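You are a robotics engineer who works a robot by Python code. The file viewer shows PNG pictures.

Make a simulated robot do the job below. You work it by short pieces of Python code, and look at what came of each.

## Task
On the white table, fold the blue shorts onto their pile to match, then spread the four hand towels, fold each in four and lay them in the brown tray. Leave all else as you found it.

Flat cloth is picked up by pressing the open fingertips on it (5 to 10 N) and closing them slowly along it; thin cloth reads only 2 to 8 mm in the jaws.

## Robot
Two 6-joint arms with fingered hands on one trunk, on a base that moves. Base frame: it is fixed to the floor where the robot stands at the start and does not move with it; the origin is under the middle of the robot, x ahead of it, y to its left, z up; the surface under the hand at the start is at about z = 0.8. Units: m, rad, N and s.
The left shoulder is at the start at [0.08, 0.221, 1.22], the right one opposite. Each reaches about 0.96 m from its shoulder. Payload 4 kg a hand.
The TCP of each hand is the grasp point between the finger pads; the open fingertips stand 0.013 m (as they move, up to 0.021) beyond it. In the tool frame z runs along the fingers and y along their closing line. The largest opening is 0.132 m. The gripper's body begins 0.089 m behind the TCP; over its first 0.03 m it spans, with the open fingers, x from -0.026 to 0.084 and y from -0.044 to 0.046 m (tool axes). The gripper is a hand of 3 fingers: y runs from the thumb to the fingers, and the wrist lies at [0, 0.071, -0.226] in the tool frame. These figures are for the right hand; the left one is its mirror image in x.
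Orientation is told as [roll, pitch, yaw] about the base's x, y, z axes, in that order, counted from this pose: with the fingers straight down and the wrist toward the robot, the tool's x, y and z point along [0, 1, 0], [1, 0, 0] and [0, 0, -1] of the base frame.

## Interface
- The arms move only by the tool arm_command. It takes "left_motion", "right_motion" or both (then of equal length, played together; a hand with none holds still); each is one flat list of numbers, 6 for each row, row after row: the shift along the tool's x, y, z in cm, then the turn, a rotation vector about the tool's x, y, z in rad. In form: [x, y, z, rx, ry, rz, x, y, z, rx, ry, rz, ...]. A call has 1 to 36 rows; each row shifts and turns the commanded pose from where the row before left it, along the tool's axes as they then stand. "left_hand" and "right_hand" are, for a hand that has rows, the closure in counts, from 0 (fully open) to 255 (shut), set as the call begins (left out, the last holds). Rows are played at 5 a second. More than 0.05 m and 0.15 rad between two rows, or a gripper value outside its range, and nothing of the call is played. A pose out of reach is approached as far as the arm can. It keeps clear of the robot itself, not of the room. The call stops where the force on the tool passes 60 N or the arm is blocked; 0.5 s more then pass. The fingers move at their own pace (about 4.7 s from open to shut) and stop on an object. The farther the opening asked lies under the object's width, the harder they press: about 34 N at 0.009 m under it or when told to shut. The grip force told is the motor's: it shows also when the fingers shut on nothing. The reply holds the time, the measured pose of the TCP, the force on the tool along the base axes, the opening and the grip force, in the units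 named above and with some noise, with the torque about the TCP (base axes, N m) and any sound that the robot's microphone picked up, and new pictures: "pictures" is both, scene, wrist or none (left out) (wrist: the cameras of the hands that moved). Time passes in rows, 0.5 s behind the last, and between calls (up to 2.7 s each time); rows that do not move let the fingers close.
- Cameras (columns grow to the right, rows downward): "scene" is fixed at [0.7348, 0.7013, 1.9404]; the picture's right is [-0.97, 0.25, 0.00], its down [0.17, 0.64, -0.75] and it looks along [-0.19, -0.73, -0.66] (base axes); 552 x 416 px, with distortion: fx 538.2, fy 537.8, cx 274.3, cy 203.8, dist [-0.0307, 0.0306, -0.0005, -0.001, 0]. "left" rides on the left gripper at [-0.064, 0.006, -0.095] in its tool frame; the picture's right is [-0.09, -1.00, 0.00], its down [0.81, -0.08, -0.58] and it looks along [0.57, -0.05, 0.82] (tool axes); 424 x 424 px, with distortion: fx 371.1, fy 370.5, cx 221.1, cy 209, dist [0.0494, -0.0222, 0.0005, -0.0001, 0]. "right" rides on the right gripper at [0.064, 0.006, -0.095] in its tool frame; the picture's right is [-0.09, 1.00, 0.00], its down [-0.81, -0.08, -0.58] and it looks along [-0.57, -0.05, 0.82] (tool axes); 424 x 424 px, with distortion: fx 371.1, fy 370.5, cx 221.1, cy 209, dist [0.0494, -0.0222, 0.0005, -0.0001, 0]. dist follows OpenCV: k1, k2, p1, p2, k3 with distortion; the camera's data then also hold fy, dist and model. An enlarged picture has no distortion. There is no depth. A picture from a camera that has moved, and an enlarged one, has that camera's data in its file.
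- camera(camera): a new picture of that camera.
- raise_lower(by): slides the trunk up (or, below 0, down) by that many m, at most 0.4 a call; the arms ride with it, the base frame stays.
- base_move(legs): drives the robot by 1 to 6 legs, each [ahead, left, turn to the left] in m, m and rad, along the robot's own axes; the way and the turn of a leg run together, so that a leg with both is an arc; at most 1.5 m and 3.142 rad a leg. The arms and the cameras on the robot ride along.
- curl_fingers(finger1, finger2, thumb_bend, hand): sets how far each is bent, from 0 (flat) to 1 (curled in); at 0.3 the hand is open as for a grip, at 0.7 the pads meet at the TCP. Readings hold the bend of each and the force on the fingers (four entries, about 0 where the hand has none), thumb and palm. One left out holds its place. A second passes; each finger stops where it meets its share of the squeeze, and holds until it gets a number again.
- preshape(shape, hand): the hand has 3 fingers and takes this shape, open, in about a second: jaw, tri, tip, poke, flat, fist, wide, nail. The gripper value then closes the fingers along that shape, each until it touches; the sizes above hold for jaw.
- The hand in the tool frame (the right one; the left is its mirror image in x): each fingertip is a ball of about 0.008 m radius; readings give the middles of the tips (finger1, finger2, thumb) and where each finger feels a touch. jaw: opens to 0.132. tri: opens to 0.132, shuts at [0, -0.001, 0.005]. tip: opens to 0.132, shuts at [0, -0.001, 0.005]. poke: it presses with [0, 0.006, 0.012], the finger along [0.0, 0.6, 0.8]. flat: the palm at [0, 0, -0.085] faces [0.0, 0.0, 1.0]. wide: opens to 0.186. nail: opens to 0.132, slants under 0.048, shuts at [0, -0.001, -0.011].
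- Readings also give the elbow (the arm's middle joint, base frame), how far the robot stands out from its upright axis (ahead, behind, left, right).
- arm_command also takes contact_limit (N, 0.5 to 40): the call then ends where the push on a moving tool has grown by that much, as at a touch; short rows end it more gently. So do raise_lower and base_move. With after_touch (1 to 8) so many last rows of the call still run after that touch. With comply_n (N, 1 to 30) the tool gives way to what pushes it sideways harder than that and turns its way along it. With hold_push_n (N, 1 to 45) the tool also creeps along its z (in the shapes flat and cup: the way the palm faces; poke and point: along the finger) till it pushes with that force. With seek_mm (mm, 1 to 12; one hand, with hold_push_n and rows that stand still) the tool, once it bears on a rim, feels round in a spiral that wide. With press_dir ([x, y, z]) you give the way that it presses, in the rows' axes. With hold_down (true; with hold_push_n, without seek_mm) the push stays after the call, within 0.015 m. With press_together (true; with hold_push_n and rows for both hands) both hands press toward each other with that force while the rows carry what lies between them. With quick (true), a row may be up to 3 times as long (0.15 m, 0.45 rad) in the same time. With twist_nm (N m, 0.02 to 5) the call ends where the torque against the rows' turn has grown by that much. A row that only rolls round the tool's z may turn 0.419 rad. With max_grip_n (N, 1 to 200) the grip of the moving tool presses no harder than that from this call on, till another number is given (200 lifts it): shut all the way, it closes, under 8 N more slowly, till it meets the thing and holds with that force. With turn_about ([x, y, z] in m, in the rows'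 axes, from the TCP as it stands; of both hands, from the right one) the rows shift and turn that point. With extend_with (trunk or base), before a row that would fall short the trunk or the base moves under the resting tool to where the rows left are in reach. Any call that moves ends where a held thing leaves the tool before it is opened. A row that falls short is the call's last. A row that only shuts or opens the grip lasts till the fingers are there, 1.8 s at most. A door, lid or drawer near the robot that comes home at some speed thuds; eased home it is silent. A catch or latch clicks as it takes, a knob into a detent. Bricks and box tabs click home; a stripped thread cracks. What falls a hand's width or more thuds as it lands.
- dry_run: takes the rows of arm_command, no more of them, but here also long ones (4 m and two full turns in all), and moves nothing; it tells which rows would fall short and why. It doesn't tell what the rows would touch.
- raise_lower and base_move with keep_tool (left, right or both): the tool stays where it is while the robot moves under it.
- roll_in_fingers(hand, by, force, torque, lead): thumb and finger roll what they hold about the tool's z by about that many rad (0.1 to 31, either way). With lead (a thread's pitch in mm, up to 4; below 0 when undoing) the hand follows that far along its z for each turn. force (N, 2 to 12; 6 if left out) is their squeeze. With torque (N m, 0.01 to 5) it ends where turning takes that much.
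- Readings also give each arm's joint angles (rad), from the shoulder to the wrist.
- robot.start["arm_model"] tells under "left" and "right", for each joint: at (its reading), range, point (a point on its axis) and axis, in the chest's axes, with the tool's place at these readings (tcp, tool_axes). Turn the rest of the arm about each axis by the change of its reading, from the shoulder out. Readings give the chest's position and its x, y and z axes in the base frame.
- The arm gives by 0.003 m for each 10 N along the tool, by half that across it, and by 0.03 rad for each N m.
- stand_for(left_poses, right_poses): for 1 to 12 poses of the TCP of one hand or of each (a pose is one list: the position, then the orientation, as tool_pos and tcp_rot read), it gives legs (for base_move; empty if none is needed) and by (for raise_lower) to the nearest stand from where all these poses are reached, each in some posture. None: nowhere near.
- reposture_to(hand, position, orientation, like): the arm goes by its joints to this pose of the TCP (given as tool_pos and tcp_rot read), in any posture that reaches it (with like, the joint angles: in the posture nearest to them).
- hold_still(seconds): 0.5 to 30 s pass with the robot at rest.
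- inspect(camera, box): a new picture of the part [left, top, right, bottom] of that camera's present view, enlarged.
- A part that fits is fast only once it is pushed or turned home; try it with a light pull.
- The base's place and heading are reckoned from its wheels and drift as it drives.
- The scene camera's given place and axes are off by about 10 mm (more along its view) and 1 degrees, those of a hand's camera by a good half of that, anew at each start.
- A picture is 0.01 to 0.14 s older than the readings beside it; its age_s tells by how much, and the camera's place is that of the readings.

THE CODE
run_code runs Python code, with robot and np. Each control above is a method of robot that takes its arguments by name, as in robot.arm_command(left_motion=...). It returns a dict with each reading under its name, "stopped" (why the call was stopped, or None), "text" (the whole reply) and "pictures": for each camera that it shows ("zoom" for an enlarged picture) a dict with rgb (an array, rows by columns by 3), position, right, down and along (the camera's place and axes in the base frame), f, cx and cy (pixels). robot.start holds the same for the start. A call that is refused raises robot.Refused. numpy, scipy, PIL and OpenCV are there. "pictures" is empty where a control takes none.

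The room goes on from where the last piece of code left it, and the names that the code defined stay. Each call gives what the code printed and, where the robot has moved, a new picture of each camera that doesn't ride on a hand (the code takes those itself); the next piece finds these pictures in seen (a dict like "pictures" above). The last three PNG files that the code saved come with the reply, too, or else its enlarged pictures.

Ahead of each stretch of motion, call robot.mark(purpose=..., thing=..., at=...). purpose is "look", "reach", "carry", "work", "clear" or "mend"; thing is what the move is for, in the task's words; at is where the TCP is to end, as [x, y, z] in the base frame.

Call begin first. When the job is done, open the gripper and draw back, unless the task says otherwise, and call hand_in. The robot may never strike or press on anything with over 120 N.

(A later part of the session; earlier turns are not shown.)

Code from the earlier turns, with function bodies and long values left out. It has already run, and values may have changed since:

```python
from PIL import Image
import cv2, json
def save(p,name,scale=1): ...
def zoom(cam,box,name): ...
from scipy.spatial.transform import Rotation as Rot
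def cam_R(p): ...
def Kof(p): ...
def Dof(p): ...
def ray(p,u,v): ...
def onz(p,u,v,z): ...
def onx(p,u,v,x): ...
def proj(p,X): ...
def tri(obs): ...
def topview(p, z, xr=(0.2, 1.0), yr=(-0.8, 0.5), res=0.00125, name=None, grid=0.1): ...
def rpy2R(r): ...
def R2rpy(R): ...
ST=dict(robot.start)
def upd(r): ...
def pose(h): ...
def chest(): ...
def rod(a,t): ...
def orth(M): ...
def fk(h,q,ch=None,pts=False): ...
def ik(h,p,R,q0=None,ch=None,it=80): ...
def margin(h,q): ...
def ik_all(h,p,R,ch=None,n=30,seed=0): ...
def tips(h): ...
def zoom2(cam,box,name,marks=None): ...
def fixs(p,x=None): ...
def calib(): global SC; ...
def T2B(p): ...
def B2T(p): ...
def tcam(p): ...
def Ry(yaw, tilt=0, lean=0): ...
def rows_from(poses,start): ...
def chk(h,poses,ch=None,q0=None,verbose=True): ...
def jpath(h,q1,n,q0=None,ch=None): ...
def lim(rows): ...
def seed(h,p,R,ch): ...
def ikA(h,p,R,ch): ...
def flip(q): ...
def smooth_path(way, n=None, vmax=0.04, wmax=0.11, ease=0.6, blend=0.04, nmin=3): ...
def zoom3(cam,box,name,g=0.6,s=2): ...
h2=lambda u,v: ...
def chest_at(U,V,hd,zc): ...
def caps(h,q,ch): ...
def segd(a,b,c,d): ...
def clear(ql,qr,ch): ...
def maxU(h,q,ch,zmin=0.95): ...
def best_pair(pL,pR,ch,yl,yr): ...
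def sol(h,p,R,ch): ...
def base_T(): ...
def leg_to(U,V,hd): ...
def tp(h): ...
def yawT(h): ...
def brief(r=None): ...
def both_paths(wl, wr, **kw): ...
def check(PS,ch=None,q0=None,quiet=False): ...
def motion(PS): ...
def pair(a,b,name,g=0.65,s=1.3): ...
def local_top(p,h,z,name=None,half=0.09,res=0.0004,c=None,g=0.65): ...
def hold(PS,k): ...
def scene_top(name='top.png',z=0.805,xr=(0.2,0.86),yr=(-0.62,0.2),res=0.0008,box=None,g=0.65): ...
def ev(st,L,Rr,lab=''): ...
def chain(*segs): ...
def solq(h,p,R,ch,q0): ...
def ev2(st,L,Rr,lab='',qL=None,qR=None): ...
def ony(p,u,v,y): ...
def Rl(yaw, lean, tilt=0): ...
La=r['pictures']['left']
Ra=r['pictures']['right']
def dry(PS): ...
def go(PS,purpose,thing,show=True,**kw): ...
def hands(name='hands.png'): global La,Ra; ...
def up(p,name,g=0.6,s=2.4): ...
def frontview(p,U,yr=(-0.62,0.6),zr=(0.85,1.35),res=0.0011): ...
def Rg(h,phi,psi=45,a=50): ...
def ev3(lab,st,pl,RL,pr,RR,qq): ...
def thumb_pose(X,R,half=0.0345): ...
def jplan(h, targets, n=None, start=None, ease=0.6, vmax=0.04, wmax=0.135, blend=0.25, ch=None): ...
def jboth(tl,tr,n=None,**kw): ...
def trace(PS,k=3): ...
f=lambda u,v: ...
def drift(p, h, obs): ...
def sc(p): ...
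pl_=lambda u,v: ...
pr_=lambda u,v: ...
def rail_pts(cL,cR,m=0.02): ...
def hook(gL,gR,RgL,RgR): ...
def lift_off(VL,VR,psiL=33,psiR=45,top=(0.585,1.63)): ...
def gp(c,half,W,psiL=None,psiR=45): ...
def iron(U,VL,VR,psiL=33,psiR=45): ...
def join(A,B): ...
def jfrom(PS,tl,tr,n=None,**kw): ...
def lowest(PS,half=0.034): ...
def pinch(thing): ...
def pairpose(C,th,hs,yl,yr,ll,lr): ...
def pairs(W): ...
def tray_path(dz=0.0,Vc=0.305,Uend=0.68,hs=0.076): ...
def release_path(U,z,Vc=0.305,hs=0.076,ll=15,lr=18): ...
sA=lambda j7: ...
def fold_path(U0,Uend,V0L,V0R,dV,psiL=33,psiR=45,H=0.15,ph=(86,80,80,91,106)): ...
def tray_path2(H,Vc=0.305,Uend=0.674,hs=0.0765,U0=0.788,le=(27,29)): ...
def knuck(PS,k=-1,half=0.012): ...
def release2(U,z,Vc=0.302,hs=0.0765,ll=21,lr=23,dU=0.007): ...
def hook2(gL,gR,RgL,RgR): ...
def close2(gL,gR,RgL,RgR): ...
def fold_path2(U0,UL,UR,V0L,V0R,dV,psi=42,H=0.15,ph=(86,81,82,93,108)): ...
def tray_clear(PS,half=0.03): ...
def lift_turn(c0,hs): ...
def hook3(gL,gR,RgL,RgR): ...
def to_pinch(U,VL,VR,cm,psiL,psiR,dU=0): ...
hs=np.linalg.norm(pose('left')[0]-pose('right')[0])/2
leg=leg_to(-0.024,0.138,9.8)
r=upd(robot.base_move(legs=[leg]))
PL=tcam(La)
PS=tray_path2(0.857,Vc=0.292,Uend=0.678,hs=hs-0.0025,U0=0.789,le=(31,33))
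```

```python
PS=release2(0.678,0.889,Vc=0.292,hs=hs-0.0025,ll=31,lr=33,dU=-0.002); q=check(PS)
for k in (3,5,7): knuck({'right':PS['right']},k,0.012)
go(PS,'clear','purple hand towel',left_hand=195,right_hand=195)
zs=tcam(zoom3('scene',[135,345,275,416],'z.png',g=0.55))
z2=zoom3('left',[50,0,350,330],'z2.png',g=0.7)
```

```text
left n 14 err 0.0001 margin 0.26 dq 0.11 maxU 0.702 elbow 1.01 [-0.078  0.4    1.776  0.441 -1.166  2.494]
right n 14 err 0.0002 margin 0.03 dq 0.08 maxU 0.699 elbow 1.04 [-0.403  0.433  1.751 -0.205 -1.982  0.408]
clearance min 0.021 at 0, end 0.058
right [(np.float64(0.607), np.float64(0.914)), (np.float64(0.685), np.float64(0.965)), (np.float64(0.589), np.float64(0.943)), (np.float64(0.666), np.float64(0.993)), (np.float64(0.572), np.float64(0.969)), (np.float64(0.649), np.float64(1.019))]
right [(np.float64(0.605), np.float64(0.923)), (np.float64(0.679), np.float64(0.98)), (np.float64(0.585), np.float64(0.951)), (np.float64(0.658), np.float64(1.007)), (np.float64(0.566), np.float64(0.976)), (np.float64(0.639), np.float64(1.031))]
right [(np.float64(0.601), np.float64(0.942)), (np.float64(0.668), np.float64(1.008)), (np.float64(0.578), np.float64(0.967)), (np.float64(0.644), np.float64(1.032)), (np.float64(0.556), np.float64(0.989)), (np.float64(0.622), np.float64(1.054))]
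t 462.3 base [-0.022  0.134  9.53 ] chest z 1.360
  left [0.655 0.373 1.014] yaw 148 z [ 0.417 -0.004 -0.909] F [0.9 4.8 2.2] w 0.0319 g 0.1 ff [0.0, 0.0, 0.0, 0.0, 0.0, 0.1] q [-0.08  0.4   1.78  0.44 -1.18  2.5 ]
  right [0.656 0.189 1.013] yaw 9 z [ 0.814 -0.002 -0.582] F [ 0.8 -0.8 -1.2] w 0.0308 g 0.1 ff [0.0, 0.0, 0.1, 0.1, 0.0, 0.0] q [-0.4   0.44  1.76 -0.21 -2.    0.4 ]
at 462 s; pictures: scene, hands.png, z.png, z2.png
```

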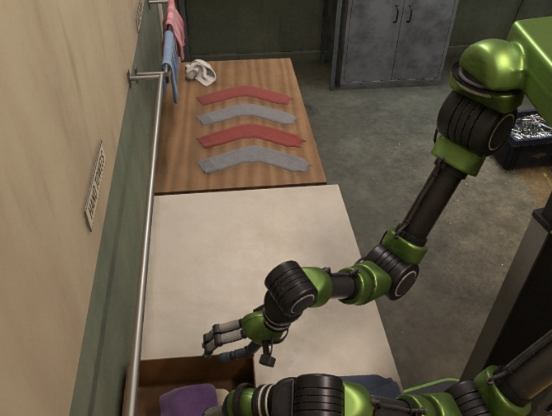

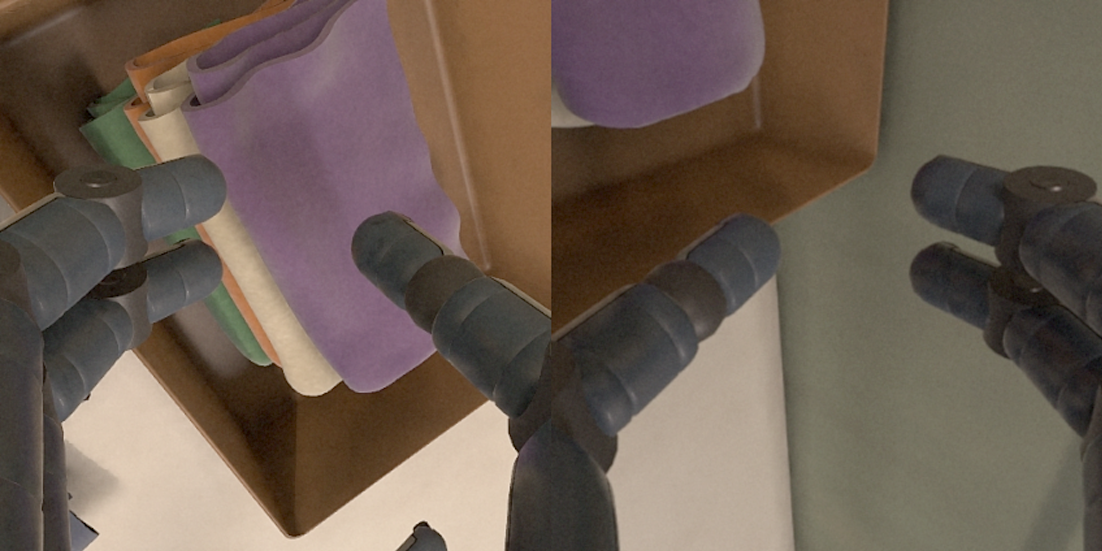

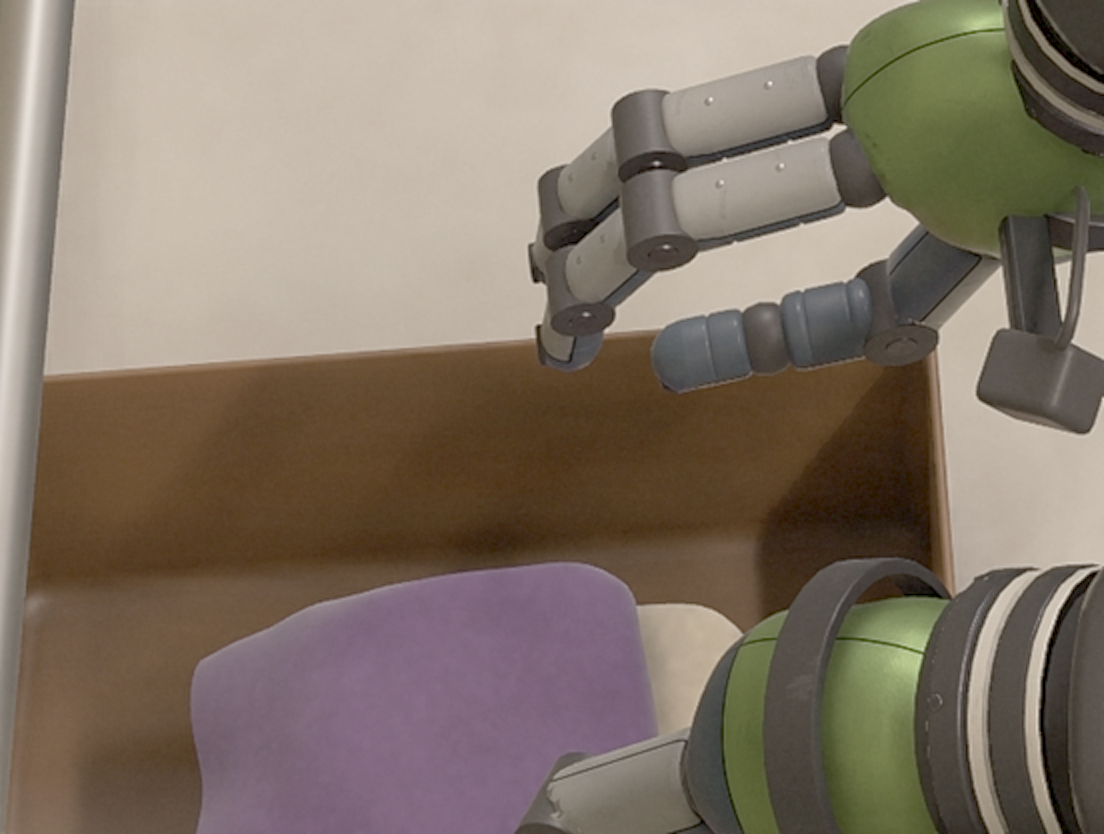

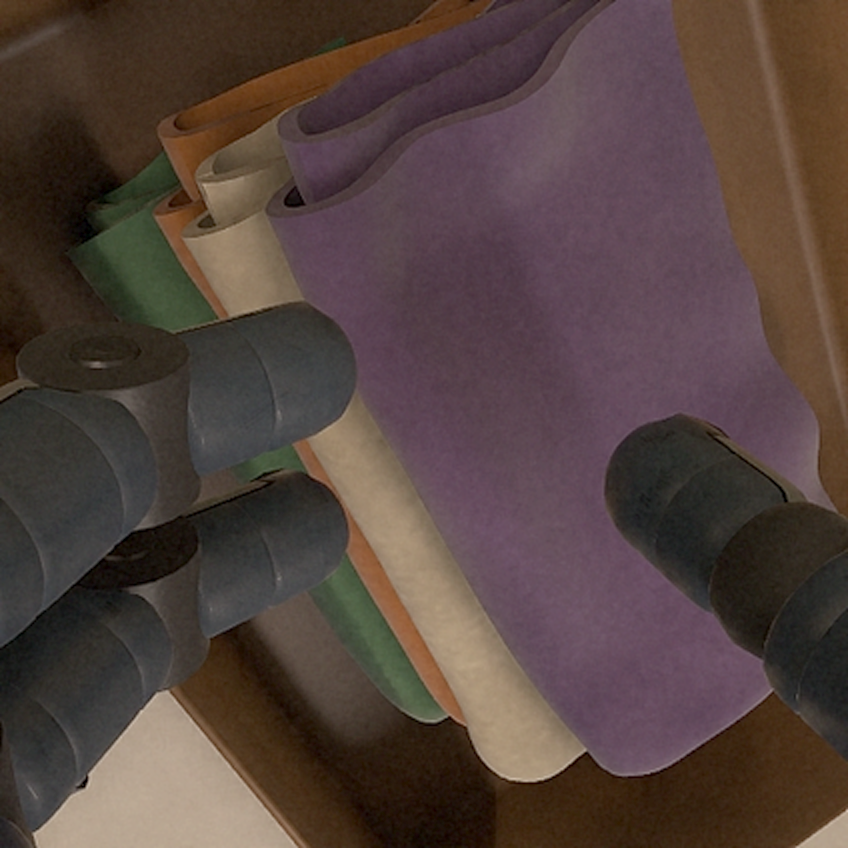

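```python
PL=tcam(La); PR=tcam(Ra)
print('purple far-right',tri([(PR,*pr_(748,88)),(zs,*h2(199,664))]))
print('purple near-right',tri([(PL,*pl_(358,390)),(zs,*h2(600,572))]), tri([(PR,*pr_(580,118)),(zs,*h2(600,572))]))
print('beige near-right',tri([(PL,*pl_(305,394)),(zs,*h2(712,610))]))
for nm,uv,z_ in [('green near-left',(80,128),0.822),('orange near-left',(124,103),0.84),('beige near-left',(138,118),0.857),('purple near-left',(182,104),0.875),('purple far',(392,30),0.86),('purple far',(425,140),0.855),('purple far',(458,215),0.855)]:
    print(nm,onz(PL,*pl_(*uv),z_))
z2=zoom3('left',[50,0,260,110],'z2.png',g=0.6)
```

```text
purple far-right (array([0.785, 0.18 , 0.855]), [array([-1.8, -2.6]), array([-1. , -4.1])])
purple near-right (array([0.674, 0.185, 0.887]), [array([-1.6,  1.7]), array([-3.6,  1. ])]) (array([0.669, 0.194, 0.895]), [array([9.6, 7.4]), array([4.5, 7.6])])
beige near-right (array([0.644, 0.183, 0.859]), [array([-1.4,  0.9]), array([-2.7,  0. ])])
green near-left [0.624 0.399 0.822]
orange near-left [0.65  0.401 0.84 ]
beige near-left [0.651 0.395 0.857]
purple near-left [0.671 0.393 0.875]
purple far [0.792 0.368 0.86 ]
purple far [0.795 0.298 0.855]
purple far [0.803 0.235 0.855]
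at 462 s; pictures: z2.png
```

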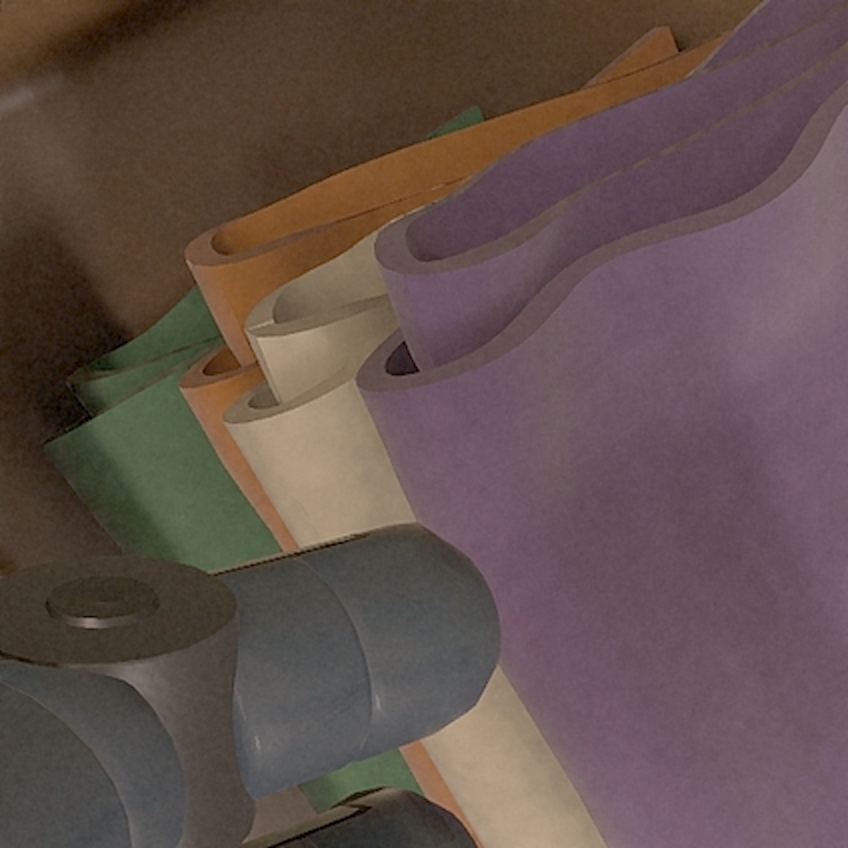

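```python
Z=tcam(z2)
print('green low far corner',onz(Z,*h2(482,108),0.811),'green ridge outer',onz(Z,*h2(46,442),0.820),'inner',onz(Z,*h2(68,382),0.818))
print('orange low far corner',onz(Z,*h2(668,27),0.822),'orange inner ridge',onz(Z,*h2(186,255),0.838),'outer',onz(Z,*h2(180,382),0.840))
print('beige inner ridge',onz(Z,*h2(247,325),0.853),'outer',onz(Z,*h2(224,415),0.857))
print('purple inner ridge',onz(Z,*h2(376,245),0.873),'outer',onz(Z,*h2(357,378),0.877))
print(ST['left_joint angles'],ST['right_joint angles'])
```

```text
green low far corner [0.722 0.41  0.811] green ridge outer [0.624 0.4   0.82 ] inner [0.633 0.406 0.818]
orange low far corner [0.756 0.407 0.822] orange inner ridge [0.66  0.415 0.838] outer [0.648 0.399 0.84 ]
beige inner ridge [0.661 0.403 0.853] outer [0.651 0.394 0.857]
purple inner ridge [0.682 0.406 0.873] outer [0.669 0.392 0.877]
[-0.077, 0.398, 0.0, 1.785, 0.442, -1.176, 2.501] [-0.401, 0.435, 0.0, 1.756, -0.208, -1.997, 0.4]
at 462 s; pictures: none, as the robot has not moved
```

```python
pL,RL=pose('left')
def cam_at(pT,R):
    c=dict(La); p=T2B(pT)
    c['position']=p+R@(RL.T@(np.array(La['position'])-pL))
    for k in('right','down','along'): c[k]=R@(RL.T@np.array(La[k]))
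    return tcam(c)
c272=cam_at([0.609,0.374,1.012],Rot.from_euler('z',10.94,degrees=True).as_matrix()@Rl(158,32))
print('t272 low',onz(c272,*pl_(293,15),0.811),'low2',onz(c272,*pl_(291,28),0.814),'top',onz(c272,*pl_(348,23),0.818),'ridge',onz(c272,*pl_(168,57),0.826))
c278=cam_at([0.673,0.378,0.856],Rl(168,25.4)); print('t278',onz(c278,*pl_(365,22),0.811),'ridge',onz(c278,*pl_(76,160),0.824),'inner',onz(c278,*pl_(100,112),0.822))
c371=cam_at([0.670,0.374,0.872],Rl(168,27.4)); print('t371',onz(c371,*pl_(322,10),0.811),'ridge',onz(c371,*pl_(27,133),0.822),'inner',onz(c371,*pl_(53,92),0.82),'orange corners',[onz(c371,*pl_(*uv),z_) for uv,z_ in [((437,2),0.822),((461,13),0.826)]],'orange ridge',onz(c371,*pl_(145,120),0.84))
c458=cam_at([0.678,0.370,0.890],Rl(168,31.3)); print('t458',onz(c458,*pl_(258,22),0.811),'orange corners',[onz(c458,*pl_(*uv),z_) for uv,z_ in [((363,16),0.822),((388,30),0.826)]],'ridge',onz(c458,*pl_(80,122),0.84),'beige',onz(c458,*pl_(423,32),0.84),onz(c458,*pl_(116,160),0.857))
```

```text
t272 low [0.74  0.42  0.811] low2 [0.735 0.413 0.814] top [0.776 0.411 0.818] ridge [0.651 0.41  0.826]
t278 [0.725 0.418 0.811] ridge [0.637 0.405 0.824] inner [0.646 0.413 0.822]
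t371 [0.72  0.417 0.811] ridge [0.627 0.405 0.822] inner [0.637 0.412 0.82 ] orange corners [array([0.755, 0.414, 0.822]), array([0.762, 0.41 , 0.826])] orange ridge [0.653 0.406 0.84 ]
t458 [0.72  0.41  0.811] orange corners [array([0.756, 0.407, 0.822]), array([0.764, 0.401, 0.826])] ridge [0.651 0.401 0.84 ] beige [0.767 0.401 0.84 ] [0.654 0.395 0.857]
at 462 s; pictures: none, as the robot has not moved
```

```python
PS=chain(([([0.50,0.345,1.13],Rl(150,32))],[([0.50,0.12,1.12],Rl(8,82))],dict(n=18,ease=0.7)))
q=check(PS); trace(PS); print(dry(PS))
```

```text
left n 18 err 0.0002 margin 0.11 dq 0.05 maxU 0.683 elbow 1.00 [-0.121  0.215  2.454  0.369 -1.495  2.677]
right n 18 err 0.0002 margin 0.01 dq 0.06 maxU 0.677 elbow 0.98 [-0.639 -0.031  2.471 -0.608 -1.88   0.373]
clearance min 0.060 at 0, end 0.117
left (np.float64(1.5178815036888016), np.float64(0.009916670036556061)) [[0.64, 0.37, 1.02], [0.61, 0.37, 1.05], [0.58, 0.36, 1.07], [0.54, 0.35, 1.1], [0.52, 0.35, 1.12], [0.5, 0.34, 1.13]]
right (np.float64(1.559712779233109), np.float64(0.03741591887711016)) [[0.64, 0.18, 1.02], [0.61, 0.17, 1.04], [0.58, 0.15, 1.07], [0.54, 0.14, 1.09], [0.52, 0.13, 1.11], [0.5, 0.12, 1.12]]
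True
at 462 s; pictures: scene
```

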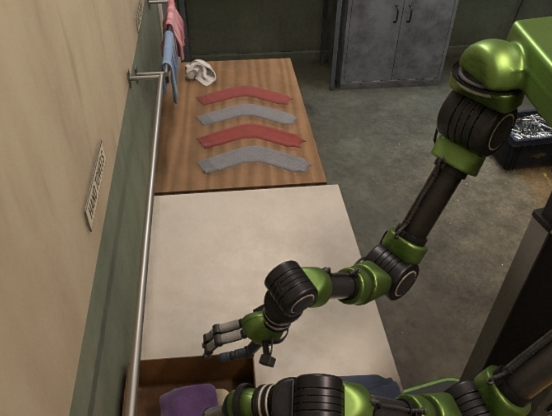

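```python
PS=chain(([([0.51,0.345,1.13],Rl(150,32))],[([0.53,0.12,1.12],Rl(8,82))],dict(n=17,ease=0.7)))
q=check(PS)
go(PS,'clear','hand towels',left_hand=0,right_hand=0)
zs=tcam(zoom3('scene',[125,330,425,416],'z.png',g=0.6))
z2=zoom3('left',[0,0,424,424],'z2.png',g=0.6)
```

```text
left n 17 err 0.0002 margin 0.14 dq 0.05 maxU 0.683 elbow 1.00 [-0.123  0.234  2.423  0.368 -1.483  2.673]
right n 17 err 0.0002 margin 0.02 dq 0.06 maxU 0.677 elbow 0.99 [-0.566  0.021  2.411 -0.563 -1.848  0.337]
clearance min 0.060 at 0, end 0.113
t 466.1 base [-0.022  0.134  9.53 ] chest z 1.360
  left [0.51  0.344 1.13 ] yaw 146 z [ 0.533  0.003 -0.846] F [1.1 5.4 2. ] w 0.1319 g 0.1 ff [0.1, 0.0, 0.0, 0.1, 0.1, 0.1] q [-0.12  0.23  2.43  0.36 -1.48  2.67]
  right [0.53  0.119 1.12 ] yaw 44 z [ 0.99   0.    -0.138] F [-0.5  0.1 -2.1] w 0.1311 g 0.1 ff [0.0, 0.0, 0.0, 0.1, 0.0, 0.0] q [-0.57  0.02  2.42 -0.56 -1.85  0.34]
at 466 s; pictures: scene, hands.png, z.png, z2.png
```

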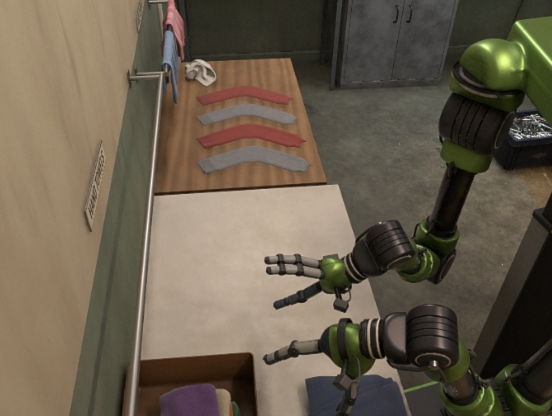

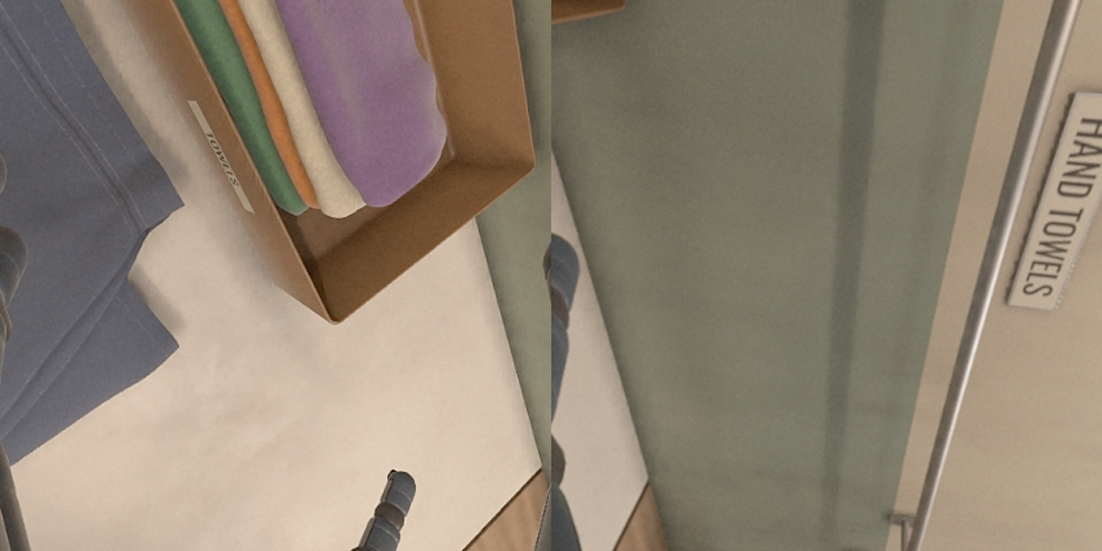

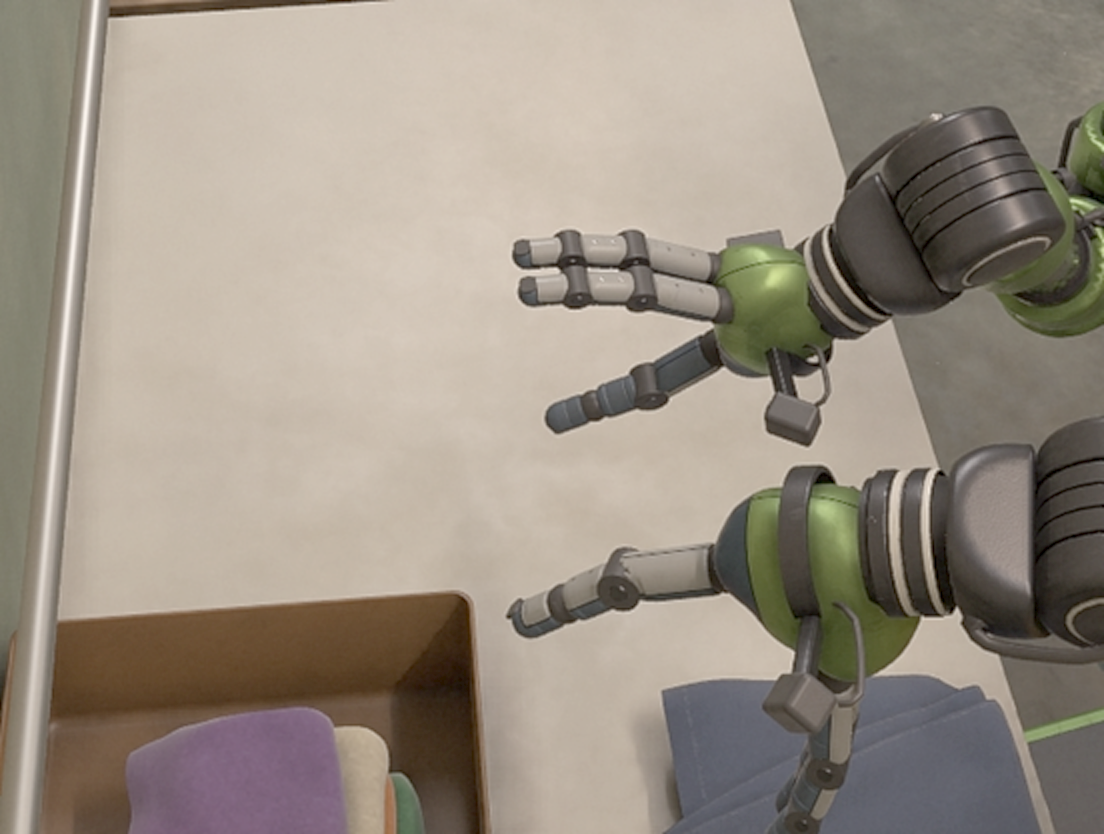

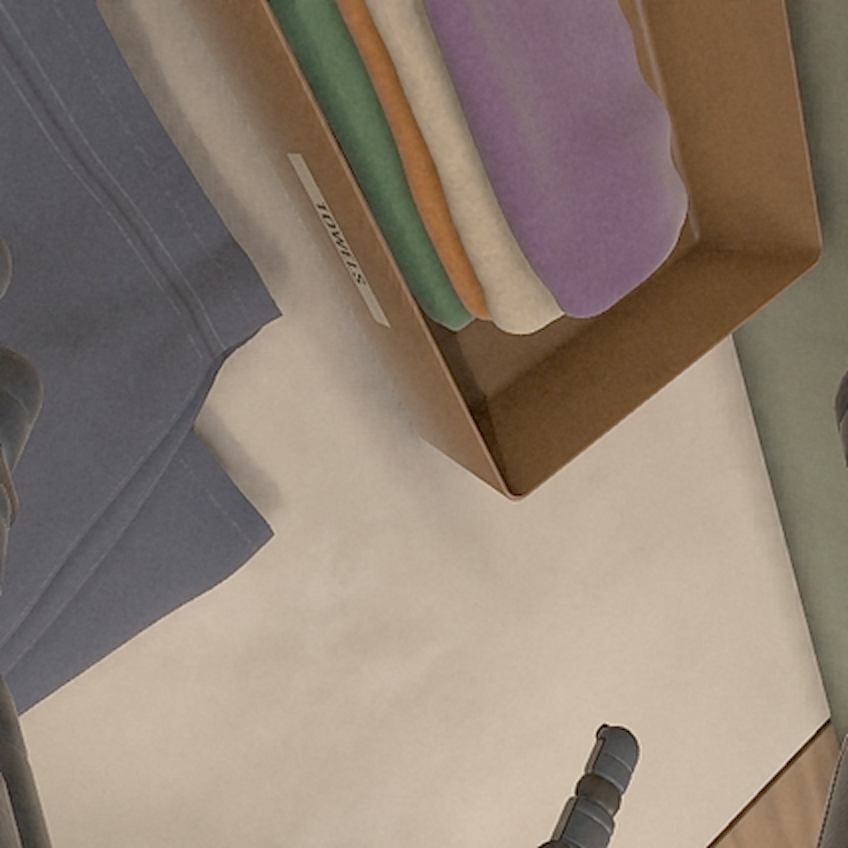

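```python
a=np.asarray(robot.start['pictures']['scene']['rgb']).astype(np.uint8)
b=np.asarray(robot.camera(camera='scene')['pictures']['scene']['rgb']).astype(np.uint8)
d=np.abs(cv2.GaussianBlur(a,(5,5),0).astype(int)-cv2.GaussianBlur(b,(5,5),0).astype(int)).max(2)
im=np.vstack([np.hstack([a,b]),np.hstack([np.repeat(np.clip(d*4,0,255).astype(np.uint8)[...,None],3,2),np.zeros_like(a)])])
Image.fromarray(im).save('cmp.png')
```

```text
at 466 s; pictures: cmp.png
```

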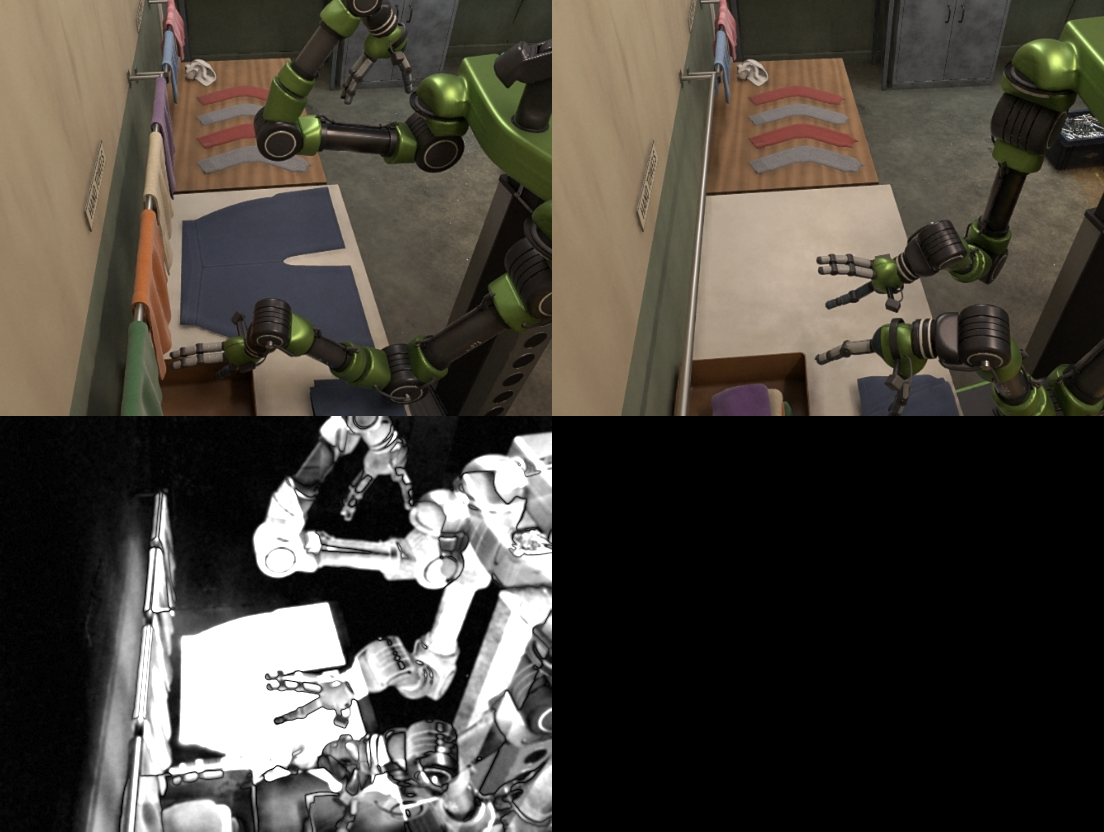

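Request:
hand_in()

```text
Handed in.
```

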